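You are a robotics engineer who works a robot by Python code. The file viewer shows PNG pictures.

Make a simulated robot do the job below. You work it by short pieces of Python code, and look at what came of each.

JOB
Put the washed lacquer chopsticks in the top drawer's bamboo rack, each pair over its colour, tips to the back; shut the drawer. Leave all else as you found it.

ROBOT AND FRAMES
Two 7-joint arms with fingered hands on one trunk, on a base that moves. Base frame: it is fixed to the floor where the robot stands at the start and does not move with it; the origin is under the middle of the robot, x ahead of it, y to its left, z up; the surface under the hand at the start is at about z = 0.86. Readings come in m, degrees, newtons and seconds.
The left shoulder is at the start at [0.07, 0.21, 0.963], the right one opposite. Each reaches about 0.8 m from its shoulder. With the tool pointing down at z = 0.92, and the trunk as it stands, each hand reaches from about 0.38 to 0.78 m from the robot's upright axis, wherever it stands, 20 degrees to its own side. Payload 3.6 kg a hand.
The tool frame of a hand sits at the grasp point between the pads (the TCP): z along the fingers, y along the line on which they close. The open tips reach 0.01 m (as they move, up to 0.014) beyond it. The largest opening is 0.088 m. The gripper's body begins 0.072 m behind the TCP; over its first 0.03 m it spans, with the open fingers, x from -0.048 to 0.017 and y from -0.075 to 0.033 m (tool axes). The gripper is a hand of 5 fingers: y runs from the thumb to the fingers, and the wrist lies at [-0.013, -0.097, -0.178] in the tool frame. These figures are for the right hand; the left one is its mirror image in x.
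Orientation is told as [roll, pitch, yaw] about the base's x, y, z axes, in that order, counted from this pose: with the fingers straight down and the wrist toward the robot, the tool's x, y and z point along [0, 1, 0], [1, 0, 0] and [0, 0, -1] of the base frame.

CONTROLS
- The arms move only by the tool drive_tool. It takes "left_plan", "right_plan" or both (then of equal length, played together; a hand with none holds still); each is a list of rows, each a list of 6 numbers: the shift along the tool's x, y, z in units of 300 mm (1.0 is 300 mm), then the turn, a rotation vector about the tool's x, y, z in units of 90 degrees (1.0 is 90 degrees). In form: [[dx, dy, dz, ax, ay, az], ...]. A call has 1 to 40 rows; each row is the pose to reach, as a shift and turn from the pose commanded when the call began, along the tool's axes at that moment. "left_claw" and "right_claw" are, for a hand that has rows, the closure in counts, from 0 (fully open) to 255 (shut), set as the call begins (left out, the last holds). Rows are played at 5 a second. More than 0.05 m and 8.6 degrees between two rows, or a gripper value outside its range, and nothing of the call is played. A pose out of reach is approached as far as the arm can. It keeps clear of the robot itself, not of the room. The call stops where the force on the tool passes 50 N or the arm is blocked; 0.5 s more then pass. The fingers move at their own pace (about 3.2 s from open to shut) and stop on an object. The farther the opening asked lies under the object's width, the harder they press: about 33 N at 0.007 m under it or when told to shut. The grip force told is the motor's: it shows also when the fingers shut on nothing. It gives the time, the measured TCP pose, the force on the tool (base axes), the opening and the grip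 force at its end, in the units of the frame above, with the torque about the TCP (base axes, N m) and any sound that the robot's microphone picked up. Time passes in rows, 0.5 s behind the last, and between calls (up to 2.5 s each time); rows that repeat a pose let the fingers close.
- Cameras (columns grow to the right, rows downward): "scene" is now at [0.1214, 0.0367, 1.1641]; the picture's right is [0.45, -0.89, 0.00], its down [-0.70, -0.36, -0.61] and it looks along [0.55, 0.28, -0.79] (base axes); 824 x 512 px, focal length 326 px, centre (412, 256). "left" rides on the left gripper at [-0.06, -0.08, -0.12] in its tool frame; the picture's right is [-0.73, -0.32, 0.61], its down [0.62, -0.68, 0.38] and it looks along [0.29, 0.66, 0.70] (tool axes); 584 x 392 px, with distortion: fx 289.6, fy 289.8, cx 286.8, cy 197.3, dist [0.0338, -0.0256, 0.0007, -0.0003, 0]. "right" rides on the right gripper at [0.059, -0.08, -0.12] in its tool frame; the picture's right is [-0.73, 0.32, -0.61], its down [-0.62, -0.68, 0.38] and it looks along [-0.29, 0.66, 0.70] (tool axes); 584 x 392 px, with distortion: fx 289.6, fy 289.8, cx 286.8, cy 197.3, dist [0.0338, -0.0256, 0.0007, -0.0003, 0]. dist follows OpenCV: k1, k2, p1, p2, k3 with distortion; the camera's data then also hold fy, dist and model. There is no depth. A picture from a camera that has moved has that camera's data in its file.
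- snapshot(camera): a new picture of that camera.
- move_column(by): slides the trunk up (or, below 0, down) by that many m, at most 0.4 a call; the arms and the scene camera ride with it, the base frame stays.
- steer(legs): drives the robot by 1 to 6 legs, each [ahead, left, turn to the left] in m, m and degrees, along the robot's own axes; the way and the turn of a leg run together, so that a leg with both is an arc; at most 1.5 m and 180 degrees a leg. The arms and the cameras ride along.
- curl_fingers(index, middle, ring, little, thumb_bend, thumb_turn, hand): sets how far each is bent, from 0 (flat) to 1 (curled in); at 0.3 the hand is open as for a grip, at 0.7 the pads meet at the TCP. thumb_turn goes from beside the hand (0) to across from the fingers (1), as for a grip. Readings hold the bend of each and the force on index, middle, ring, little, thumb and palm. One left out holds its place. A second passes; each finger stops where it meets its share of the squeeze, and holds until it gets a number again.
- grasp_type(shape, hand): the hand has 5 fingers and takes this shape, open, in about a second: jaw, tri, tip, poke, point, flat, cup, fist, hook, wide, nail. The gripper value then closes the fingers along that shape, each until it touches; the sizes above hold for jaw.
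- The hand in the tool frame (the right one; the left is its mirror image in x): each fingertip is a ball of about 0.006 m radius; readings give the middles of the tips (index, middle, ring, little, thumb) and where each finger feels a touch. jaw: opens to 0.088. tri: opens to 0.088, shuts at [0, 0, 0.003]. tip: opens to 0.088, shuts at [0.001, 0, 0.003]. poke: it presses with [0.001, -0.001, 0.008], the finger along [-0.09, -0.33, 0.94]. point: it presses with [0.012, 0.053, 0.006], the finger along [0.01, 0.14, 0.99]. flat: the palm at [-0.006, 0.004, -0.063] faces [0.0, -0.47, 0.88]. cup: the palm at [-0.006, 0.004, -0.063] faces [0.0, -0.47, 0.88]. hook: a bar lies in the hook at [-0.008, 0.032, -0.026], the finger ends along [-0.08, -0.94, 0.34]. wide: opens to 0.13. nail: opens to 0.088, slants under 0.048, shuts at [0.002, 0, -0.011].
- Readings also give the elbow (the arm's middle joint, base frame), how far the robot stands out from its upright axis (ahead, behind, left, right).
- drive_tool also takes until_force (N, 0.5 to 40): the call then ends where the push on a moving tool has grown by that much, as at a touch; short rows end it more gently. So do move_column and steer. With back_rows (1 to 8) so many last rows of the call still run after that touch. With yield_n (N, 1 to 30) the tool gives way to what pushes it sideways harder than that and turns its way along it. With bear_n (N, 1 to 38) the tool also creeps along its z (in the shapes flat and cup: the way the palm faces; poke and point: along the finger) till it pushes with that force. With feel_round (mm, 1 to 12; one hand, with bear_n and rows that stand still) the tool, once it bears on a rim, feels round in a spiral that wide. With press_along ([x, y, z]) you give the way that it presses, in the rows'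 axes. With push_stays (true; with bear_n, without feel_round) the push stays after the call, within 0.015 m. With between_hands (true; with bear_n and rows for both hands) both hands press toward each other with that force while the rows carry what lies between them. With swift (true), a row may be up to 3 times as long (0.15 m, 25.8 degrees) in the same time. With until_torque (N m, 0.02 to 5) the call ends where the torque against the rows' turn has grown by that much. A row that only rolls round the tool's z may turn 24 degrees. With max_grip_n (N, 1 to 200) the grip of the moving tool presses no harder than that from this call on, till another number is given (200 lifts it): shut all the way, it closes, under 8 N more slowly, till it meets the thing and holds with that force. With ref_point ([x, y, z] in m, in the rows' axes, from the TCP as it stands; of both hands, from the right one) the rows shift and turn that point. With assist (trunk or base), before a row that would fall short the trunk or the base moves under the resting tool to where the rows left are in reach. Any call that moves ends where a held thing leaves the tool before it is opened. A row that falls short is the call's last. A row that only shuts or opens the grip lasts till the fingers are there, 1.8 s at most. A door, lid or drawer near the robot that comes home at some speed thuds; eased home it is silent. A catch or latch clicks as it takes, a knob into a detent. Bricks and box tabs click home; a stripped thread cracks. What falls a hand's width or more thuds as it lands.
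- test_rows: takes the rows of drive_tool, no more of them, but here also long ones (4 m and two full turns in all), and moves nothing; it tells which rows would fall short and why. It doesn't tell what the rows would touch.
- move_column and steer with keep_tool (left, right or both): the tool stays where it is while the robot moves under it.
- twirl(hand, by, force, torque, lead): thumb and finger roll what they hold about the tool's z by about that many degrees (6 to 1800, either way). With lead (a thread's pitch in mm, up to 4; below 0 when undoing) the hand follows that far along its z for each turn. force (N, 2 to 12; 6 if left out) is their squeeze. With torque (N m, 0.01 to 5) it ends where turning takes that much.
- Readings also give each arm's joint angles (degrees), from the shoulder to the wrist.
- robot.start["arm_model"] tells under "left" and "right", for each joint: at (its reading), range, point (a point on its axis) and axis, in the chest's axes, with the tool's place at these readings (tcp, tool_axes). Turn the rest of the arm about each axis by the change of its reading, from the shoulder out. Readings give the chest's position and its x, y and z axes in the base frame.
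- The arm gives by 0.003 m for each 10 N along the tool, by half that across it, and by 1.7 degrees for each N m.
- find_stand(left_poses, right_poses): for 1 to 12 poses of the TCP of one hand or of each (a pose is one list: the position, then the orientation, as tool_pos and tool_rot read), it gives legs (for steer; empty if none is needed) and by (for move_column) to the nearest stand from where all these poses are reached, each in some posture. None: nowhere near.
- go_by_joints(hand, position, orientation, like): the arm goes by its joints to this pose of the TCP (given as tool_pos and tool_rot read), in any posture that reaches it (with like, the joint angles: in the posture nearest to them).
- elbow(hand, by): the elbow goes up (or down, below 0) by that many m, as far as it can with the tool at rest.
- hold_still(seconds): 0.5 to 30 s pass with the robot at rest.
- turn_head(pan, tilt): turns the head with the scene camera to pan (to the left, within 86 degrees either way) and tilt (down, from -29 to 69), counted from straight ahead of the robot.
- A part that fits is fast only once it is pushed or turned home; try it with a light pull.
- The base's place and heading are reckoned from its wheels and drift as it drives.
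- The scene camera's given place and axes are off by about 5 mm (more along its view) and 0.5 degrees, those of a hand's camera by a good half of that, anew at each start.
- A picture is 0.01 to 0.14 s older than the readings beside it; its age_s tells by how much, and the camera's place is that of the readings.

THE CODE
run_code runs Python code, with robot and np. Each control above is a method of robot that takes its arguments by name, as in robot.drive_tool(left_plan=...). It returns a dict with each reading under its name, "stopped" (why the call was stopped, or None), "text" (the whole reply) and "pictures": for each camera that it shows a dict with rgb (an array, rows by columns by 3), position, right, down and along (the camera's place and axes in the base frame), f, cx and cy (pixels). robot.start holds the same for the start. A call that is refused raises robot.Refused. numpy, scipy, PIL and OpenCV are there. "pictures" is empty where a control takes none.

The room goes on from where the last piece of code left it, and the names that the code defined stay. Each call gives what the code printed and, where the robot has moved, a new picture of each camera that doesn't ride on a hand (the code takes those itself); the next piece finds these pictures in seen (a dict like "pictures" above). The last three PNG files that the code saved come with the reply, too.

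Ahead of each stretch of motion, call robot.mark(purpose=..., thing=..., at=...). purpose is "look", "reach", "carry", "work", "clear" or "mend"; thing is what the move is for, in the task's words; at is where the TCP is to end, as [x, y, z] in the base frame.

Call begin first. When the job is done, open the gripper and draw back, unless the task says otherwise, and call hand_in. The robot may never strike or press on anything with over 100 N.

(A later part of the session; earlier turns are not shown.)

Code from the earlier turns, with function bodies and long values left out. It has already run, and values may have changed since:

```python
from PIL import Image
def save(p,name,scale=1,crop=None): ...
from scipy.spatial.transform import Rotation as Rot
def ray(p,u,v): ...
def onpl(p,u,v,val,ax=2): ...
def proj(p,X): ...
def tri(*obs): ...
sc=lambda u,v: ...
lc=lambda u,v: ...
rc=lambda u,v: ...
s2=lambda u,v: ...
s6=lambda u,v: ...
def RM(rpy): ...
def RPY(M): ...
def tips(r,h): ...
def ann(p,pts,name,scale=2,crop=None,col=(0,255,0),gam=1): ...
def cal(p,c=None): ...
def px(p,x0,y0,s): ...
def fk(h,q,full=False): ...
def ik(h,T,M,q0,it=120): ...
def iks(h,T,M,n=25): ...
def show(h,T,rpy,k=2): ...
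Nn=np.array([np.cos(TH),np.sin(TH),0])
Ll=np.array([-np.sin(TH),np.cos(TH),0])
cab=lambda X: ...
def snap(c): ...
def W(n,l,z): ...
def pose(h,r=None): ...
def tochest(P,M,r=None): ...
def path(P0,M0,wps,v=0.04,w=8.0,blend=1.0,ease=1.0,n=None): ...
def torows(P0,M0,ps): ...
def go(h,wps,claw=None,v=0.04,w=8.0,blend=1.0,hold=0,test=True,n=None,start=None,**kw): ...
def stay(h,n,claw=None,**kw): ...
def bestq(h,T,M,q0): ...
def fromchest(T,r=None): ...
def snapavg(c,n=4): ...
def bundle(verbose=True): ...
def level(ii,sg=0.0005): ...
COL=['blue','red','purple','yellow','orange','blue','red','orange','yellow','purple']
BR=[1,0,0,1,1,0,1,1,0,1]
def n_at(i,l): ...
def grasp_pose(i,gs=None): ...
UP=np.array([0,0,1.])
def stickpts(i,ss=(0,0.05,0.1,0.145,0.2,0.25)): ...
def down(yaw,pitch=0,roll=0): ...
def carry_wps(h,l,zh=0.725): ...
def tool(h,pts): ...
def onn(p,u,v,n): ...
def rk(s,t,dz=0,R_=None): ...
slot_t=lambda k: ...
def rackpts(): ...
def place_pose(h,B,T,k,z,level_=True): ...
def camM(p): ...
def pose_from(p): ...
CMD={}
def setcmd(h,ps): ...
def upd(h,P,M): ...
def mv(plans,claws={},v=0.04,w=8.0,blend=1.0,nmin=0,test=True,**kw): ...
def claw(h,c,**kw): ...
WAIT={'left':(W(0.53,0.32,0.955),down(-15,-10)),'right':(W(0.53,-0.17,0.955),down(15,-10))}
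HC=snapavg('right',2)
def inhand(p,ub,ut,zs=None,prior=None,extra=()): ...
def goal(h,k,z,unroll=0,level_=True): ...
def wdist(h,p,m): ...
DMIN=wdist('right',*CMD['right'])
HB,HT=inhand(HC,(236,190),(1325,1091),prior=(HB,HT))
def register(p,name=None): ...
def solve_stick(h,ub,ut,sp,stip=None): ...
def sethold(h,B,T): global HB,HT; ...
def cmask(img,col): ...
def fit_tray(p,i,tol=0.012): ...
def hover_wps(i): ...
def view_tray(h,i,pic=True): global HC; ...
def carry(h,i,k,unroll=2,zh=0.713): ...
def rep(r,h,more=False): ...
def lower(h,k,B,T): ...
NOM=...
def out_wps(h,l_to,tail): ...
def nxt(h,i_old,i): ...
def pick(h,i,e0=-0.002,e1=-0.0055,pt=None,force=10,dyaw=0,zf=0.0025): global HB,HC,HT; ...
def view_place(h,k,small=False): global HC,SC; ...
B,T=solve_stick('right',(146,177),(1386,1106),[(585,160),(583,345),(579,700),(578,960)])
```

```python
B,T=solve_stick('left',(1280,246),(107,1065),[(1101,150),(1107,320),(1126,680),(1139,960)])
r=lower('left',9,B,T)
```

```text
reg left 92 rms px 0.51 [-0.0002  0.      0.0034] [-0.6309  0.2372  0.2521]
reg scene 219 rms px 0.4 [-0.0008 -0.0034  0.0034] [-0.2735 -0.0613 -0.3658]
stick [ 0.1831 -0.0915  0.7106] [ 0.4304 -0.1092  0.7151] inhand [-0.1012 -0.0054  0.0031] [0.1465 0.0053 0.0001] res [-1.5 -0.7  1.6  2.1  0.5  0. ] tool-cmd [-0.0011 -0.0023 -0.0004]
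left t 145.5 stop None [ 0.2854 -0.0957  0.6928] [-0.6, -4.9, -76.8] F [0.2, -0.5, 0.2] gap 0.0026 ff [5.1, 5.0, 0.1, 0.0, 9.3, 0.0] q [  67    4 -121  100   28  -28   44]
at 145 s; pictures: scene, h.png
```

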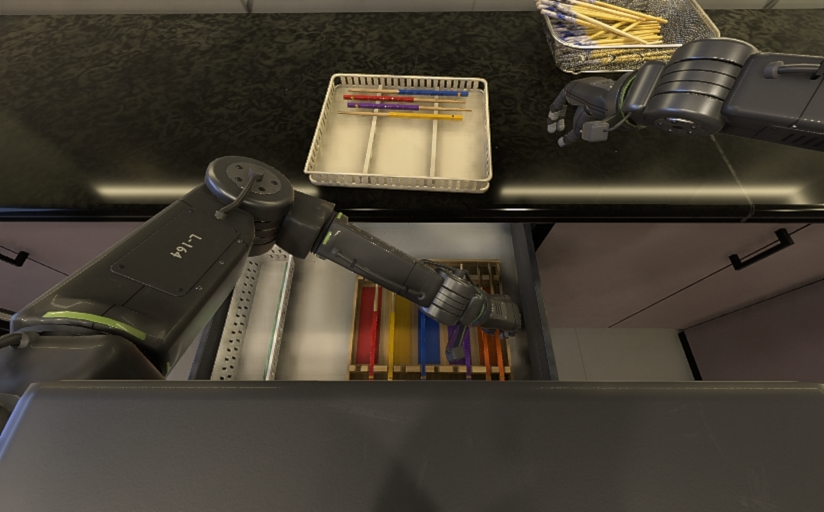

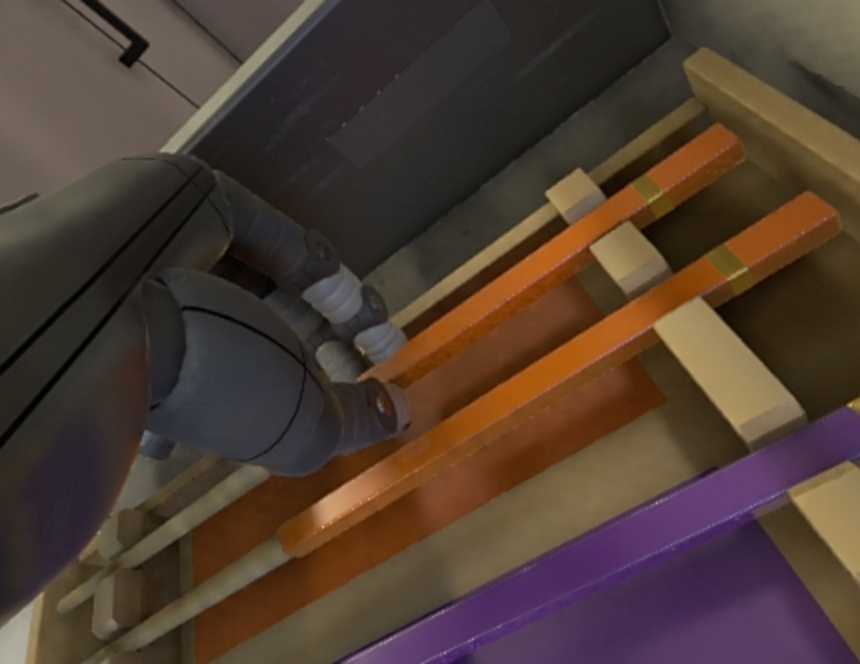

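```python
NOM['left']=(np.array([-0.1025,-0.005,0.003]),np.array([0.1465,0.005,0.0005]))
nxt('left',4,3)
```

```text
left t 147.1 stop None [ 0.2855 -0.0959  0.6929] [-0.6, -4.9, -76.8] F [1.0, -1.8, 0.0] gap 0.0145 ff [0.0, 0.0, 0.0, 0.0, 2.0, 0.1] q [  67    4 -121  100   28  -28   44]
left t 151.4 stop None [0.6628 0.0734 0.9026] [0.0, -5.7, 6.8] F [0.3, 1.0, -0.4] gap 0.0138 ff [0.0, 0.0, 0.0, 0.0, 0.0, 0.0] q [  92   16 -104   77   53  -57   73]
fit left 3 n 210 w 0.0108 ds -0.0005 dn at grip -0.0002 dyaw 0.7
cmd-cam [ 0.0014 -0.0021 -0.0011] grip [0.6673 0.0686 0.8794] 5.94627234905984
gap 0.024975534421820655
at 151 s; pictures: scene, h.png
```

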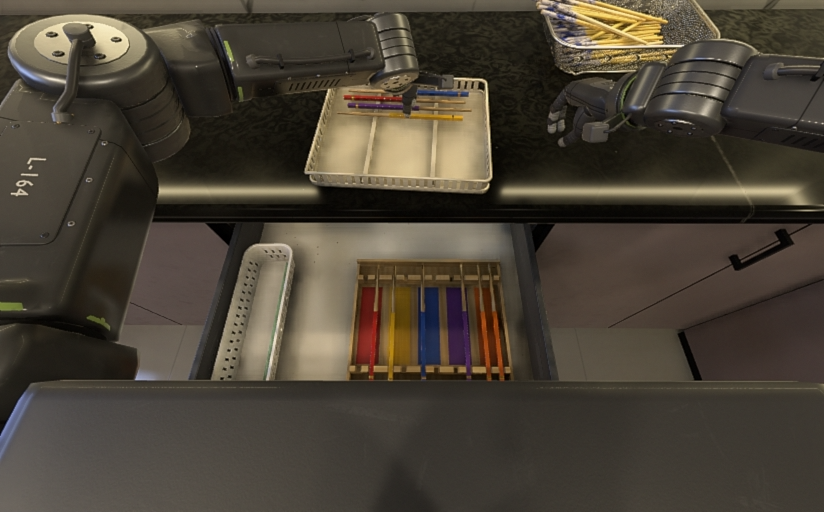

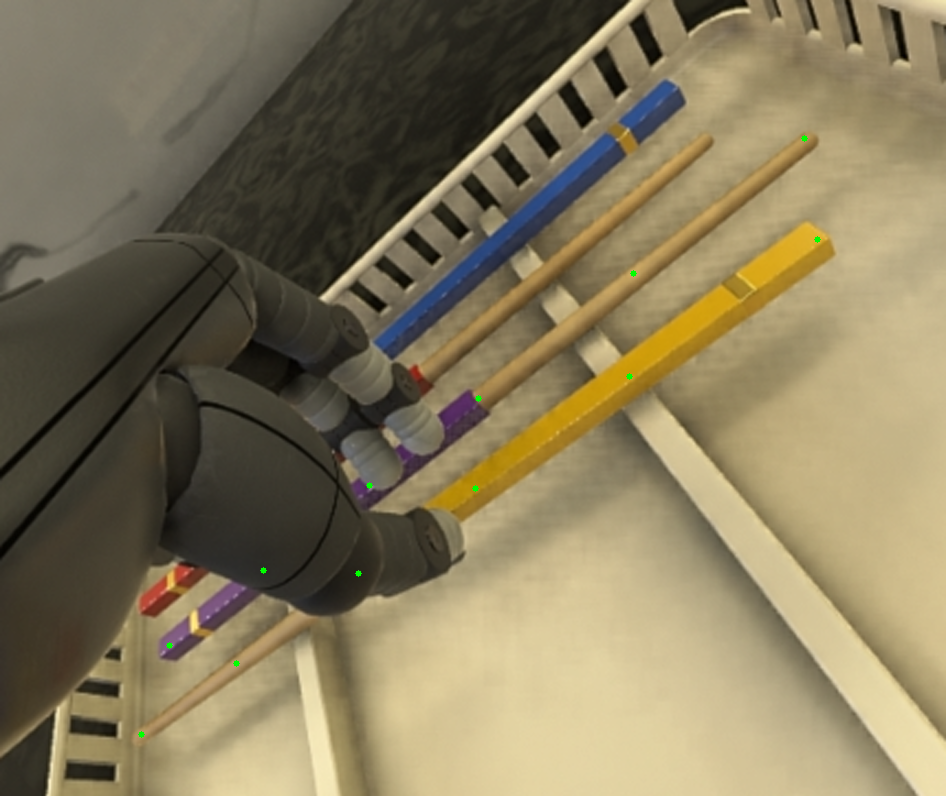

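```python
def carry(h,i,k,unroll=3,zh=0.713):
    Pg,Mp=goal(h,k,zh,unroll);P,M=CMD[h];c=cab(P);cg=cab(Pg);sg=-1 if h=='left' else 1;pt=RPY(Mp)[1]
    for m_ in np.arange(-0.05,0.14,0.01):
        lv=0.058+sg*max(m_,sg*((c[1]+2*cg[1])/3-0.058));l2=(lv+cg[1])/2
        wps=[(W(c[0]-0.004,c[1],0.925),M,0.014),(W(0.42,(c[1]+lv)/2,0.922),down(sg*35,0)),(W(cg[0]+0.012,lv,0.888),down(sg*53,6)),(W(cg[0]+0.002,l2,0.79),down(sg*67,2)),(Pg+0.02*UP,Mp,0.025),(Pg,Mp,0.016)]
        ps=path(P,M,wps,n=80)
        if min(wdist(h,p,m) for p,m in ps)>DMIN+0.018: break
    E=np.array([np.r_[cab(p+m@HB),cab(p+m@HT)] for p,m in ps])
    lo=(E[:,5]<0.875)&(E[:,5]>0.81);print('via l',round(lv,3),'goal',cg,'tip n max at edge',E[lo,3].max().round(3),'butt n min',E[:,0].min().round(3),'butt l',E[E[:,2]<0.82,1].min().round(3),E[E[:,2]<0.82,1].max().round(3))
    assert E[lo,3].max()<0.432 and E[:,0].min()>0.175
    robot.mark(purpose='carry',thing=COL[i]+' lacquer chopstick',at=(Pg-(zh-0.689)*UP).tolist())
    return mv({h:wps})
def nxt(h,i_old,i):
    h2='left' if BR[i] else 'right';g,wh=hover_wps(i)
    robot.mark(purpose='clear',thing=COL[i_old]+' lacquer chopstick',at=(CMD[h][0]+0.035*UP).tolist())
    claw(h,220)
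    robot.mark(purpose='reach',thing=COL[i]+' lacquer chopstick',at=g.tolist())
    if h2==h: pl={h:out_wps(h,cab(g)[1],wh)}
    else:
        P,M=CMD[h2];pl={h:out_wps(h,cab(WAIT[h][0])[1],[WAIT[h]]),h2:[(P+0.22*(wh[0][0]-P),M,0.011)]+wh}
        N=max(len(path(*CMD[k],pl[k])) for k in pl)
        dmin=min(np.linalg.norm(a[0]-b[0]) for a,b in zip(path(*CMD[h],pl[h],n=N),path(*CMD[h2],pl[h2],n=N)));print('hands apart',round(dmin,3));assert dmin>0.17
    mv(pl);view_tray(h2,i)
    if i: print('gap',n_at(i-1,cab(grasp_pose(i)[0])[1])-cab(grasp_pose(i)[0])[0])
pick('left',3);r=carry('left',3,3);view_place('left',3)
```

```text
left t 153.2 stop None [0.6614 0.0667 0.8816] [-0.3, -6.2, 6.3] F [-1.1, 0.1, 1.5] gap 0.0139 ff [0.0, 1.0, 0.1, 0.1, 0.0, 0.1] q [  89   15 -105   76   50  -56   75]
left t 155.0 stop None [0.6616 0.0666 0.8813] [-0.3, -6.2, 6.3] F [0.3, -0.2, -0.3] gap 0.0027 ff [4.8, 4.4, 0.0, 0.0, 9.2, 0.1] q [  89   15 -105   76   50  -56   75]
via l 0.018 goal [0.2855 0.082  0.715 ] tip n max at edge 0.423 butt n min 0.183 butt l -0.001 0.084
left t 160.4 stop None [0.2868 0.0802 0.7108] [-0.8, -3.0, -76.8] F [-0.3, -0.3, -0.7] gap 0.0019 ff [4.7, 4.5, 0.0, 0.0, 9.2, 0.1] q [  79   32 -134  122   16  -20   47]
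at 160 s; pictures: scene, h.png, s.png
```

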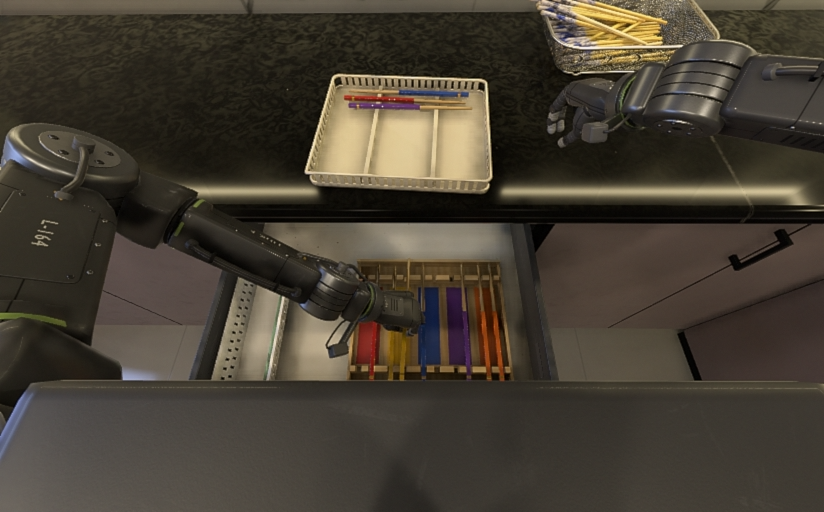

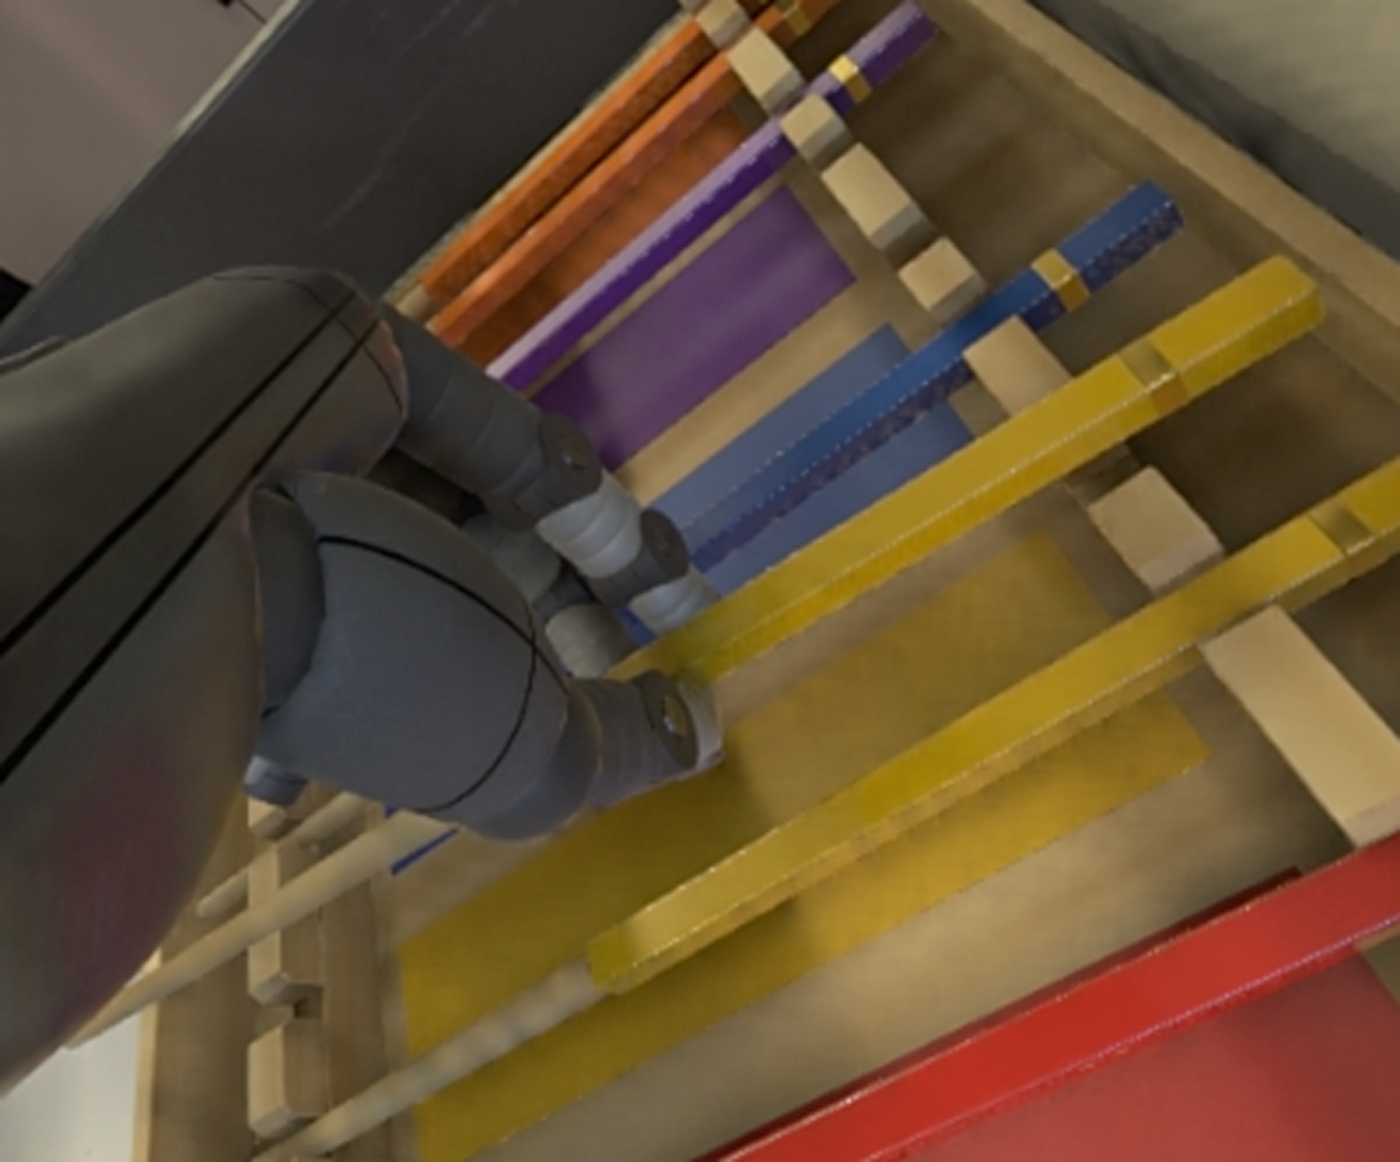

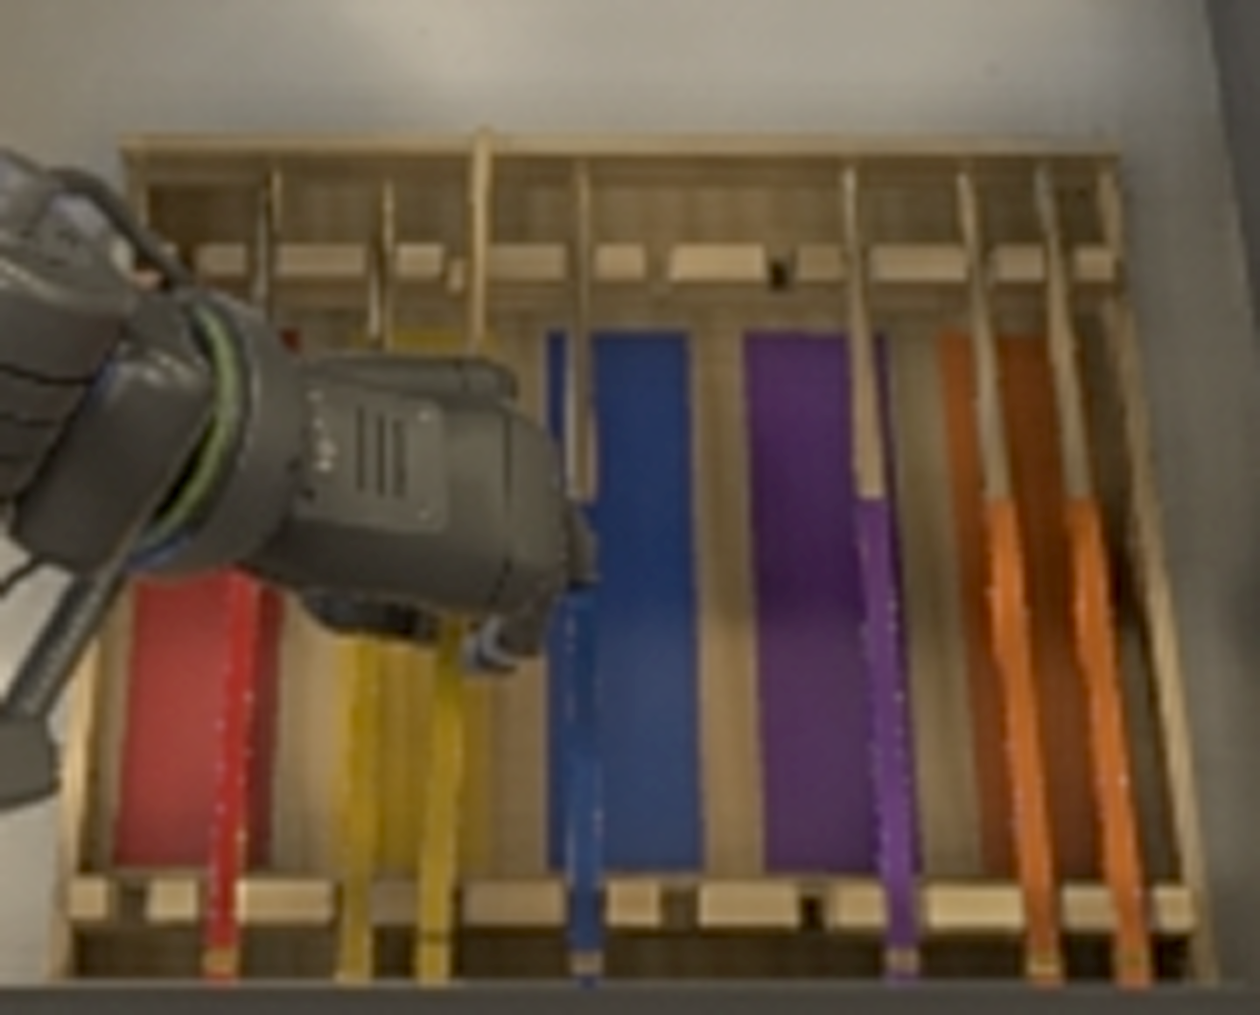

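```python
B,T=solve_stick('left',(1303,286),(70,1040),[(482,160),(478,330),(439,850),(432,965)])
r=lower('left',3,B,T)
```

```text
reg left 136 rms px 0.66 [0.0011 0.0016 0.0028] [ 0.2662 -0.2365 -0.3423]
reg scene 242 rms px 0.42 [-0.0003 -0.0128  0.0045] [-1.0674  0.0229  0.0499]
stick [0.1861 0.0873 0.7077] [0.436  0.0735 0.713 ] inhand [-0.0992 -0.0115  0.0034] [ 0.1499  0.0116 -0.0057] res [ 0.8 -1.6  0.8 -2.5  0.5  0.3] tool-cmd [-0.     -0.0022 -0.0044]
left t 162.1 stop None [0.2847 0.0813 0.6924] [-1.6, -2.8, -74.8] F [-0.1, 0.1, 0.3] gap 0.0019 ff [4.6, 4.6, 0.1, 0.0, 9.2, 0.0] q [  74   33 -133  119   14  -21   47]
at 162 s; pictures: scene, h.png
```

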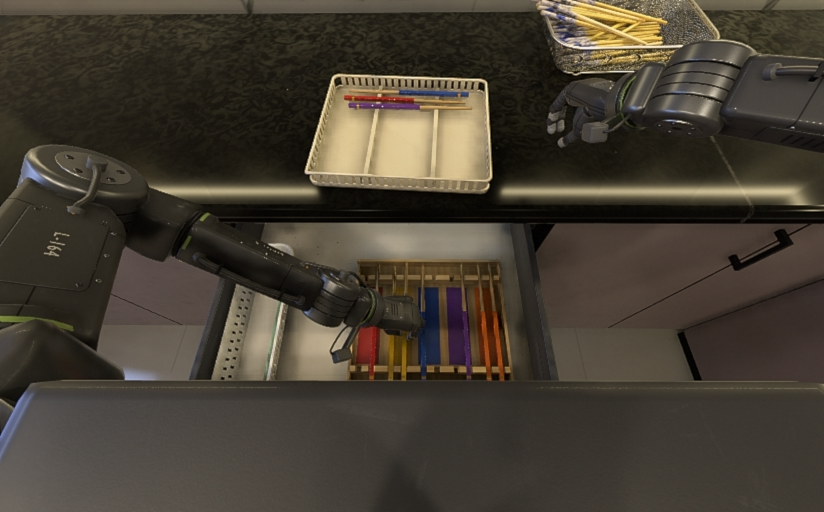

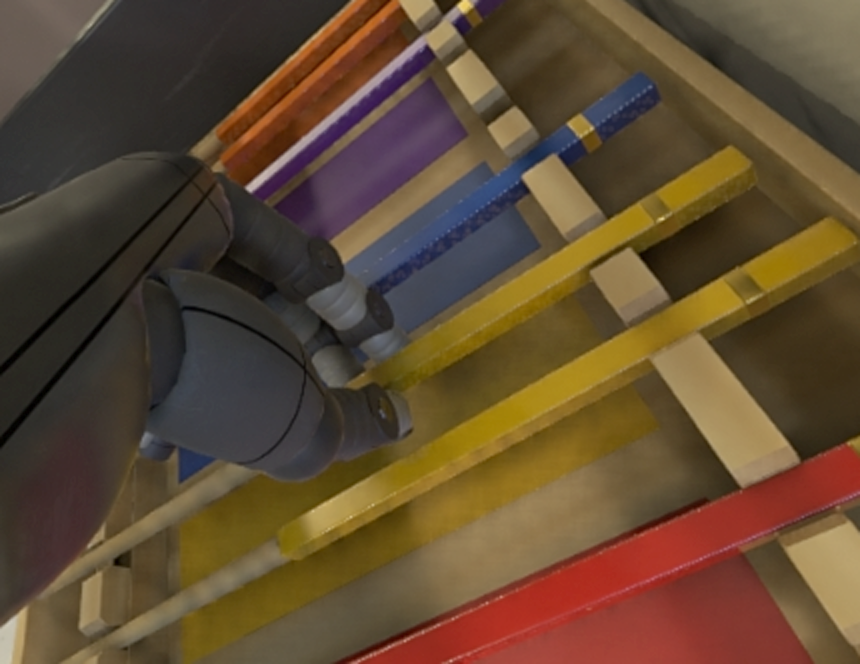

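```python
a=ann(HC,[],None,6,(105,290,225,392),gam=.8);b=ann(SC,[],None,12,(375,250,435,301),gam=.75);Image.fromarray(np.hstack([a,b])).save('h.png')
qh=register(HC);print(cab(pose_from(HC)[0]),cab(CMD['left'][0]))
```

```text
reg left 131 rms px 0.61 [-0.0015  0.002   0.0018] [-0.0426  0.1478 -0.4092]
[0.2805 0.0797 0.6935] [0.2827 0.0824 0.6932]
at 162 s; pictures: h.png
```

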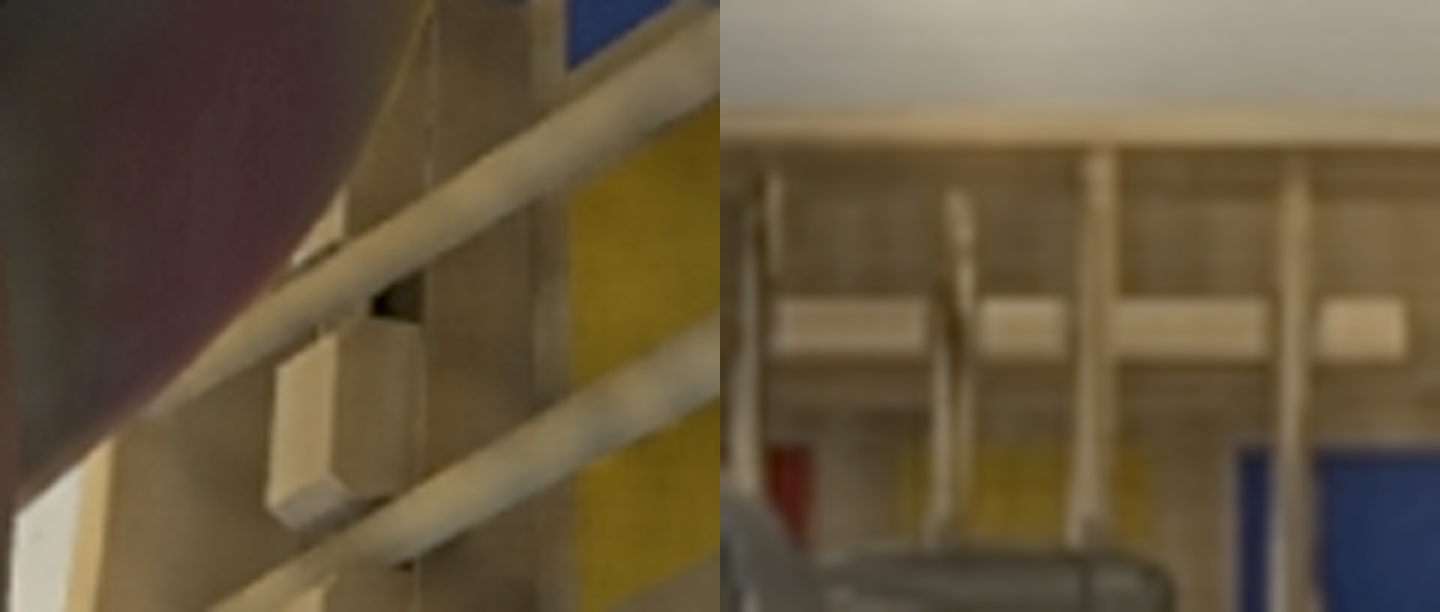

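```python
P,M=CMD['left'];M2=Rot.from_rotvec(Ll*np.radians(0.6)+UP*np.radians(0.3)).as_matrix()@M
r=mv({'left':[(P-0.0008*Nn+0.0006*Ll-0.004*UP,M2)]},v=0.003,blend=0.3,until_force=3,test=False);view_place('left',3,True)
```

```text
left t 162.8 stop None [0.2839 0.0807 0.6892] [-2.2, -2.7, -74.2] F [0.0, 0.0, 0.2] gap 0.0019 ff [5.4, 4.1, 0.0, 0.0, 9.6, 0.0] q [  74   33 -132  118   14  -21   48]
at 163 s; pictures: scene, h.png
```

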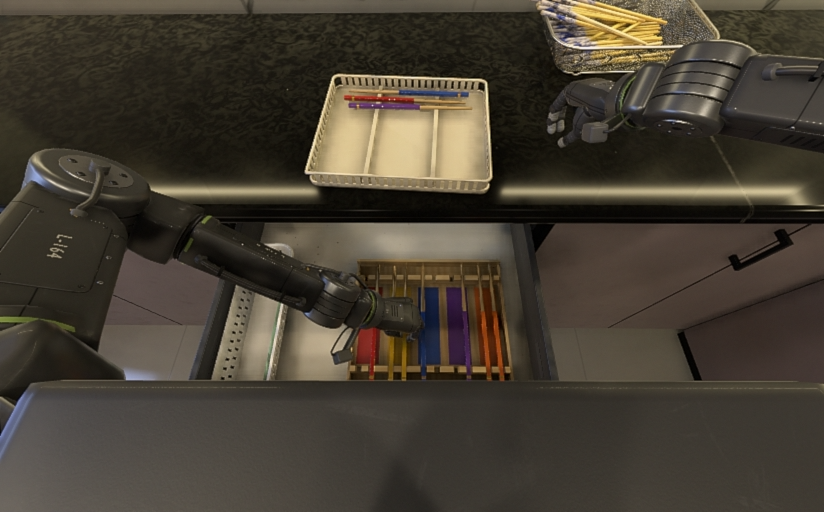

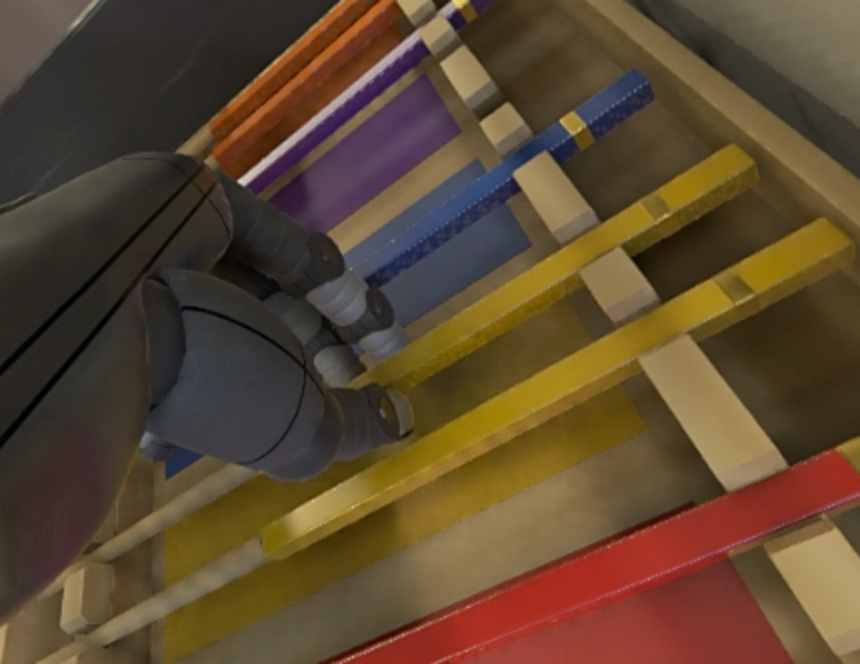

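```python
NOM['left']=(np.array([-0.101,-0.008,0.003]),np.array([0.148,0.008,-0.002]))
nxt('left',3,2)
```

```text
left t 164.4 stop None [0.2842 0.0804 0.6893] [-2.2, -2.7, -74.2] F [0.8, -0.9, 0.9] gap 0.0115 ff [0.0, 0.0, 0.1, 0.0, 0.7, 0.0] q [  74   33 -132  118   14  -21   48]
hands apart 0.254
left t 169.0 stop None [0.5303 0.3205 0.9519] [-0.2, -10.1, -3.6] F [0.8, -0.9, -0.7] gap 0.0129 ff [0.0, 0.0, 0.0, 0.1, 0.0, 0.1] q [ 115   72 -122  121   56  -42   51]
right t 169.0 stop None [0.6908 0.0924 0.9017] [0.0, -5.9, 7.2] F [0.7, -0.4, -0.1] gap 0.0133 ff [0.1, 0.0, 0.0, 0.1, 0.1, 0.0] q [  93    0 -111   57   61  -57   77]
fit right 2 n 135 w 0.01 ds 0.0021 dn at grip 0.0019 dyaw 1.33
cmd-cam [-0.      0.0016 -0.0017] grip [0.6958 0.0907 0.8794] 8.380899714296028
gap 0.021467820376337432
at 169 s; pictures: scene, h.png
```

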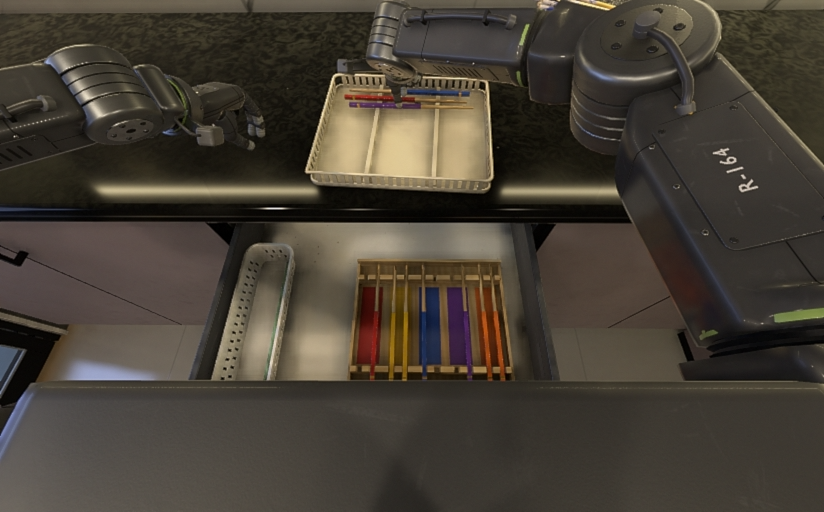

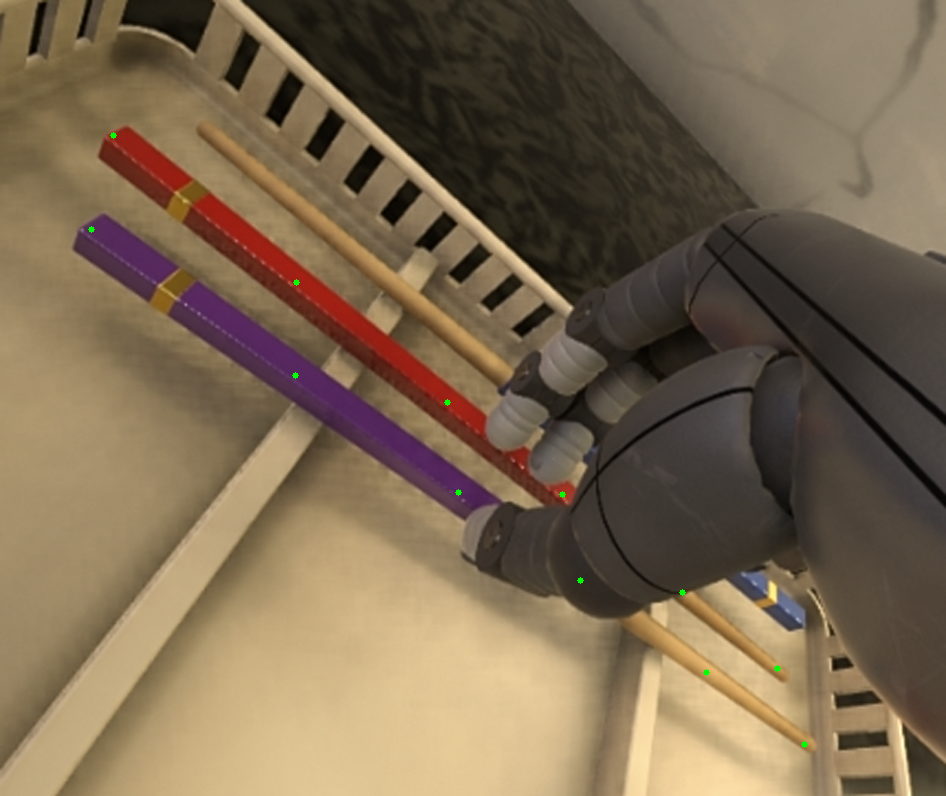

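```python
pick('right',2,e0=-0.0035,e1=-0.0095);r=carry('right',2,6);view_place('right',6)
```

```text
right t 170.6 stop None [0.6856 0.0915 0.8815] [-0.1, -6.5, 8.0] F [-0.6, -0.1, 2.3] gap 0.0134 ff [0.0, 2.0, 0.0, 0.0, 0.1, 0.0] q [  91    1 -112   58   58  -56   79]
right t 172.0 stop None [0.6874 0.0921 0.8826] [-0.1, -6.3, 8.0] F [-1.0, -0.4, 0.8] gap 0.002 ff [4.6, 5.7, 0.0, 0.1, 9.7, 0.0] q [  91    1 -112   58   58  -56   79]
via l 0.118 goal [ 0.2853 -0.013   0.7154] tip n max at edge 0.421 butt n min 0.182 butt l -0.012 0.115
right t 177.9 stop None [ 0.2846 -0.0126  0.7141] [0.0, -3.2, 99.5] F [0.0, 0.7, -0.1] gap 0.0017 ff [5.2, 4.8, 0.0, 0.0, 10.0, 0.0] q [  82   41 -139  125   13  -16   43]
at 178 s; pictures: scene, h.png, s.png
```

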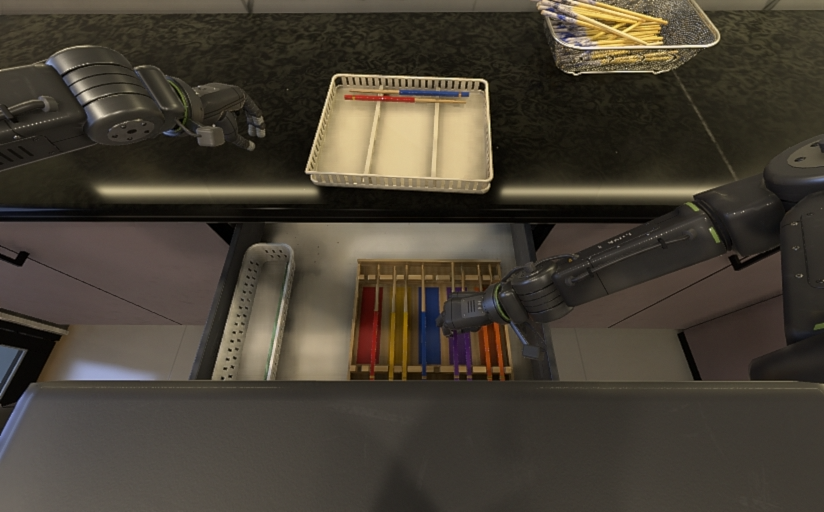

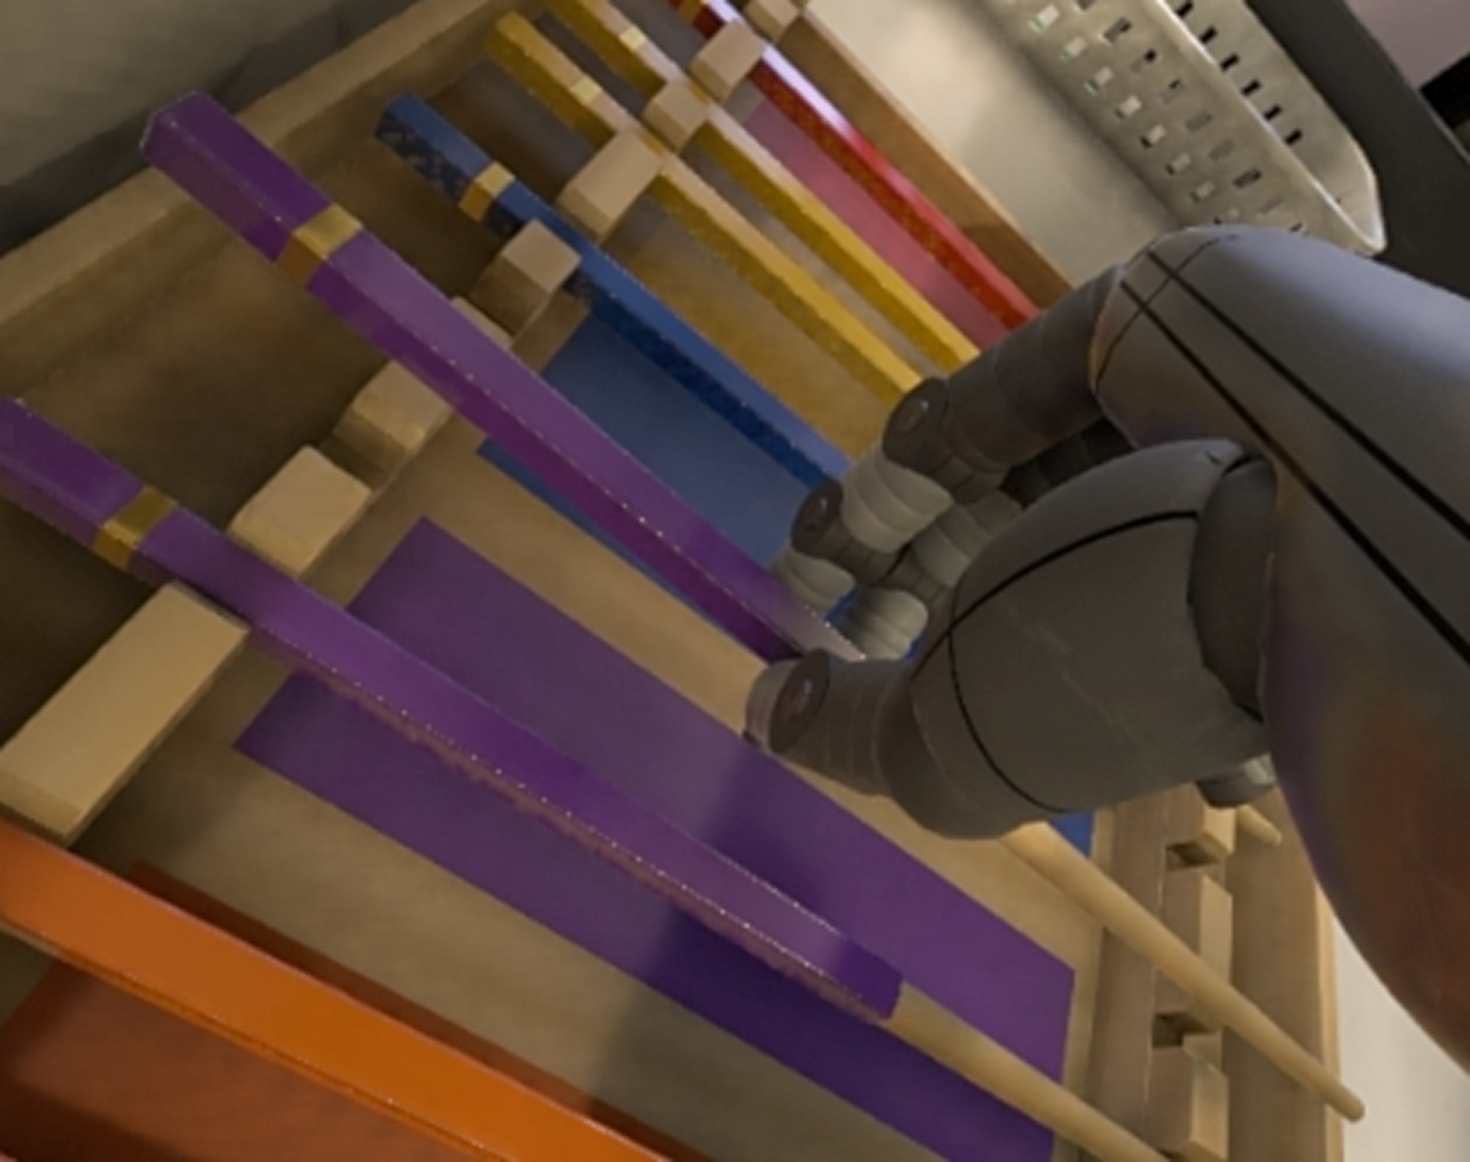

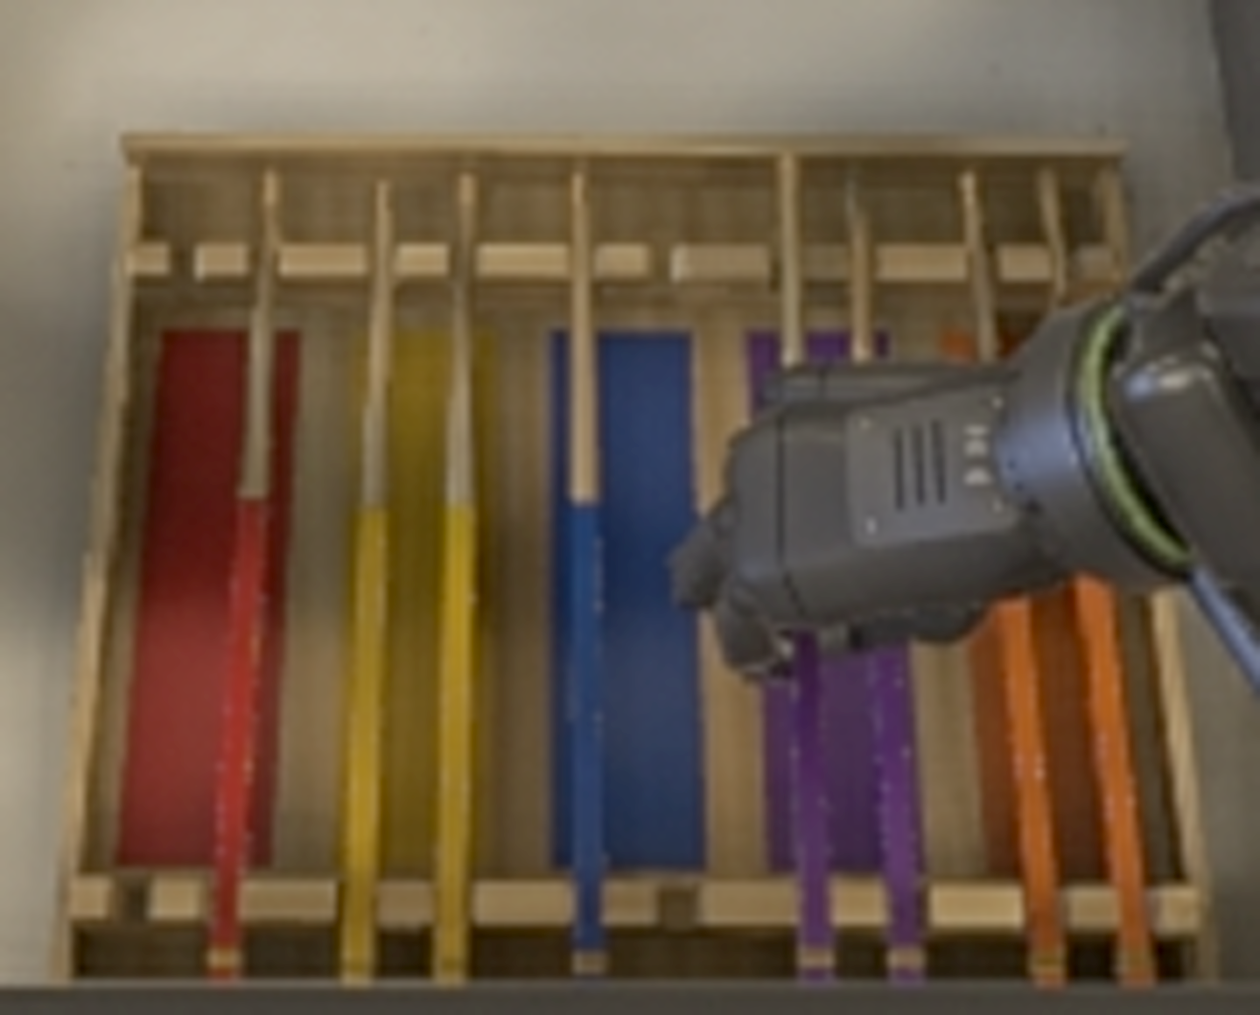

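```python
B,T=solve_stick('right',(172,122),(1360,1112),[(788,170),(794,345),(814,890),(817,960)])
r=lower('right',6,B,T)
```

```text
reg right 75 rms px 0.78 [-0.0004  0.0106  0.0057] [2.1851 0.7042 1.1955]
reg scene 231 rms px 0.59 [-0.0005 -0.0133  0.0048] [-1.1102 -0.0165 -0.1454]
stick [ 0.1876 -0.0094  0.7181] [ 0.4335 -0.0148  0.7013] inhand [ 0.1026 -0.001  -0.007 ] [-0.1437 -0.0017  0.0056] res [-2.9 -0.9 -2.5 -1.7 -0.2 -0.2] tool-cmd [ 0.0049  0.0027 -0.0057]
right t 180.1 stop stopped in row 7 (right hand): the force on the tool changed by as much as was asked; the commanded pose now lies on the row's line, as far along as the tool got [ 0.2821 -0.0133  0.6928] [-3.7, -3.0, 100.7] F [0.5, 0.2, 0.7] gap 0.0017 ff [5.4, 4.7, 0.1, 0.0, 10.1, 0.0] q [  76   42 -136  123    7  -19   41]
    ["stopped in row 7 (right hand): the force on the tool changed by as much as was asked; the commanded pose now lies on the row's line, as far along as the tool got"]
at 180 s; pictures: scene, h.png
```

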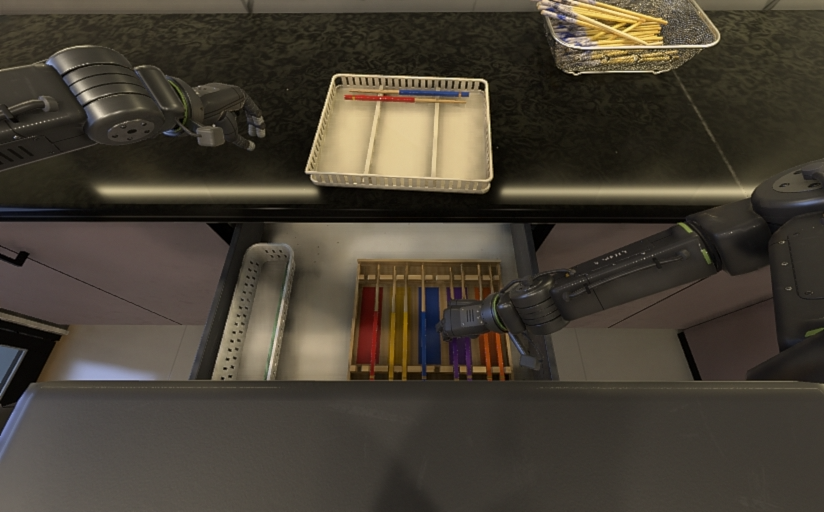

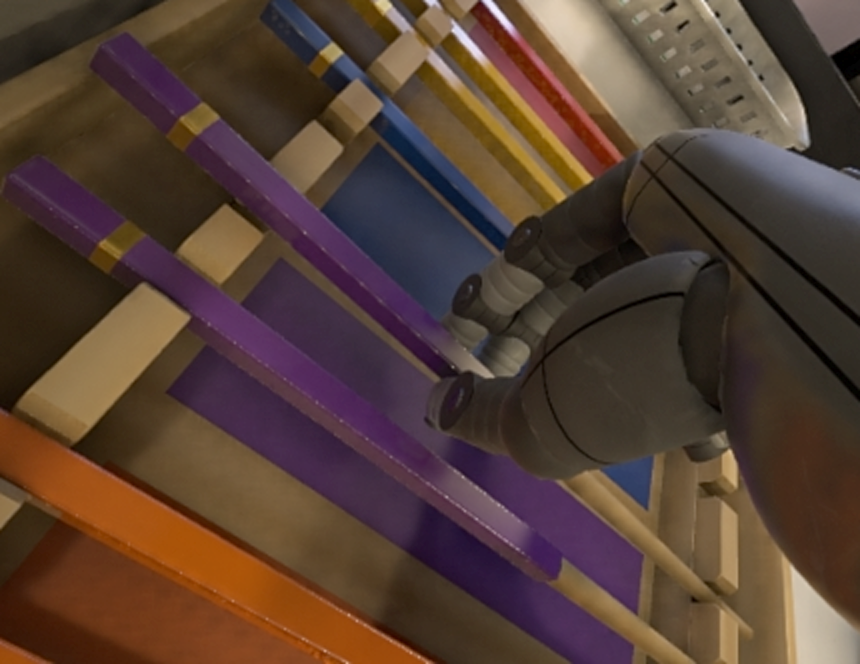

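```python
ann(HC,[],'h.png',3.5,(40,60,460,392),gam=.8)
q=cal(HC);f=px(q,40,60,2)
print('corners',[cab(onpl(*f(*p),0.6706)) for p in [(281,257),(166,392),(641,552),(378,142)]],cab(rk(-.0795,-.06+.0218)),cab(rk(-.0795,-.06-.0218)),cab(rk(.0795,-.06+.0218)),cab(rk(-.0795,.0218)))
for z in (0.695,0.699,0.703): print('butt',cab(onpl(*f(108,50),z)))
print('tip',cab(onpl(*f(749,633),0.687)),'mate butt',cab(onpl(*f(20,174),0.689)))
```

```text
corners [array([ 0.2293, -0.0038,  0.6706]), array([ 0.2288, -0.0477,  0.6706]), array([ 0.3881, -0.005 ,  0.6706]), array([0.2299, 0.0557, 0.6706])] [ 0.2271 -0.0028  0.6948] [ 0.2267 -0.0464  0.6948] [ 0.3861 -0.0044  0.6948] [0.2277 0.0572 0.6948]
butt [ 0.177  -0.0081  0.695 ]
butt [ 0.1784 -0.0113  0.699 ]
butt [ 0.1799 -0.0145  0.703 ]
tip [ 0.43   -0.0141  0.687 ] mate butt [ 0.185 -0.037  0.689]
at 180 s; pictures: h.png
```

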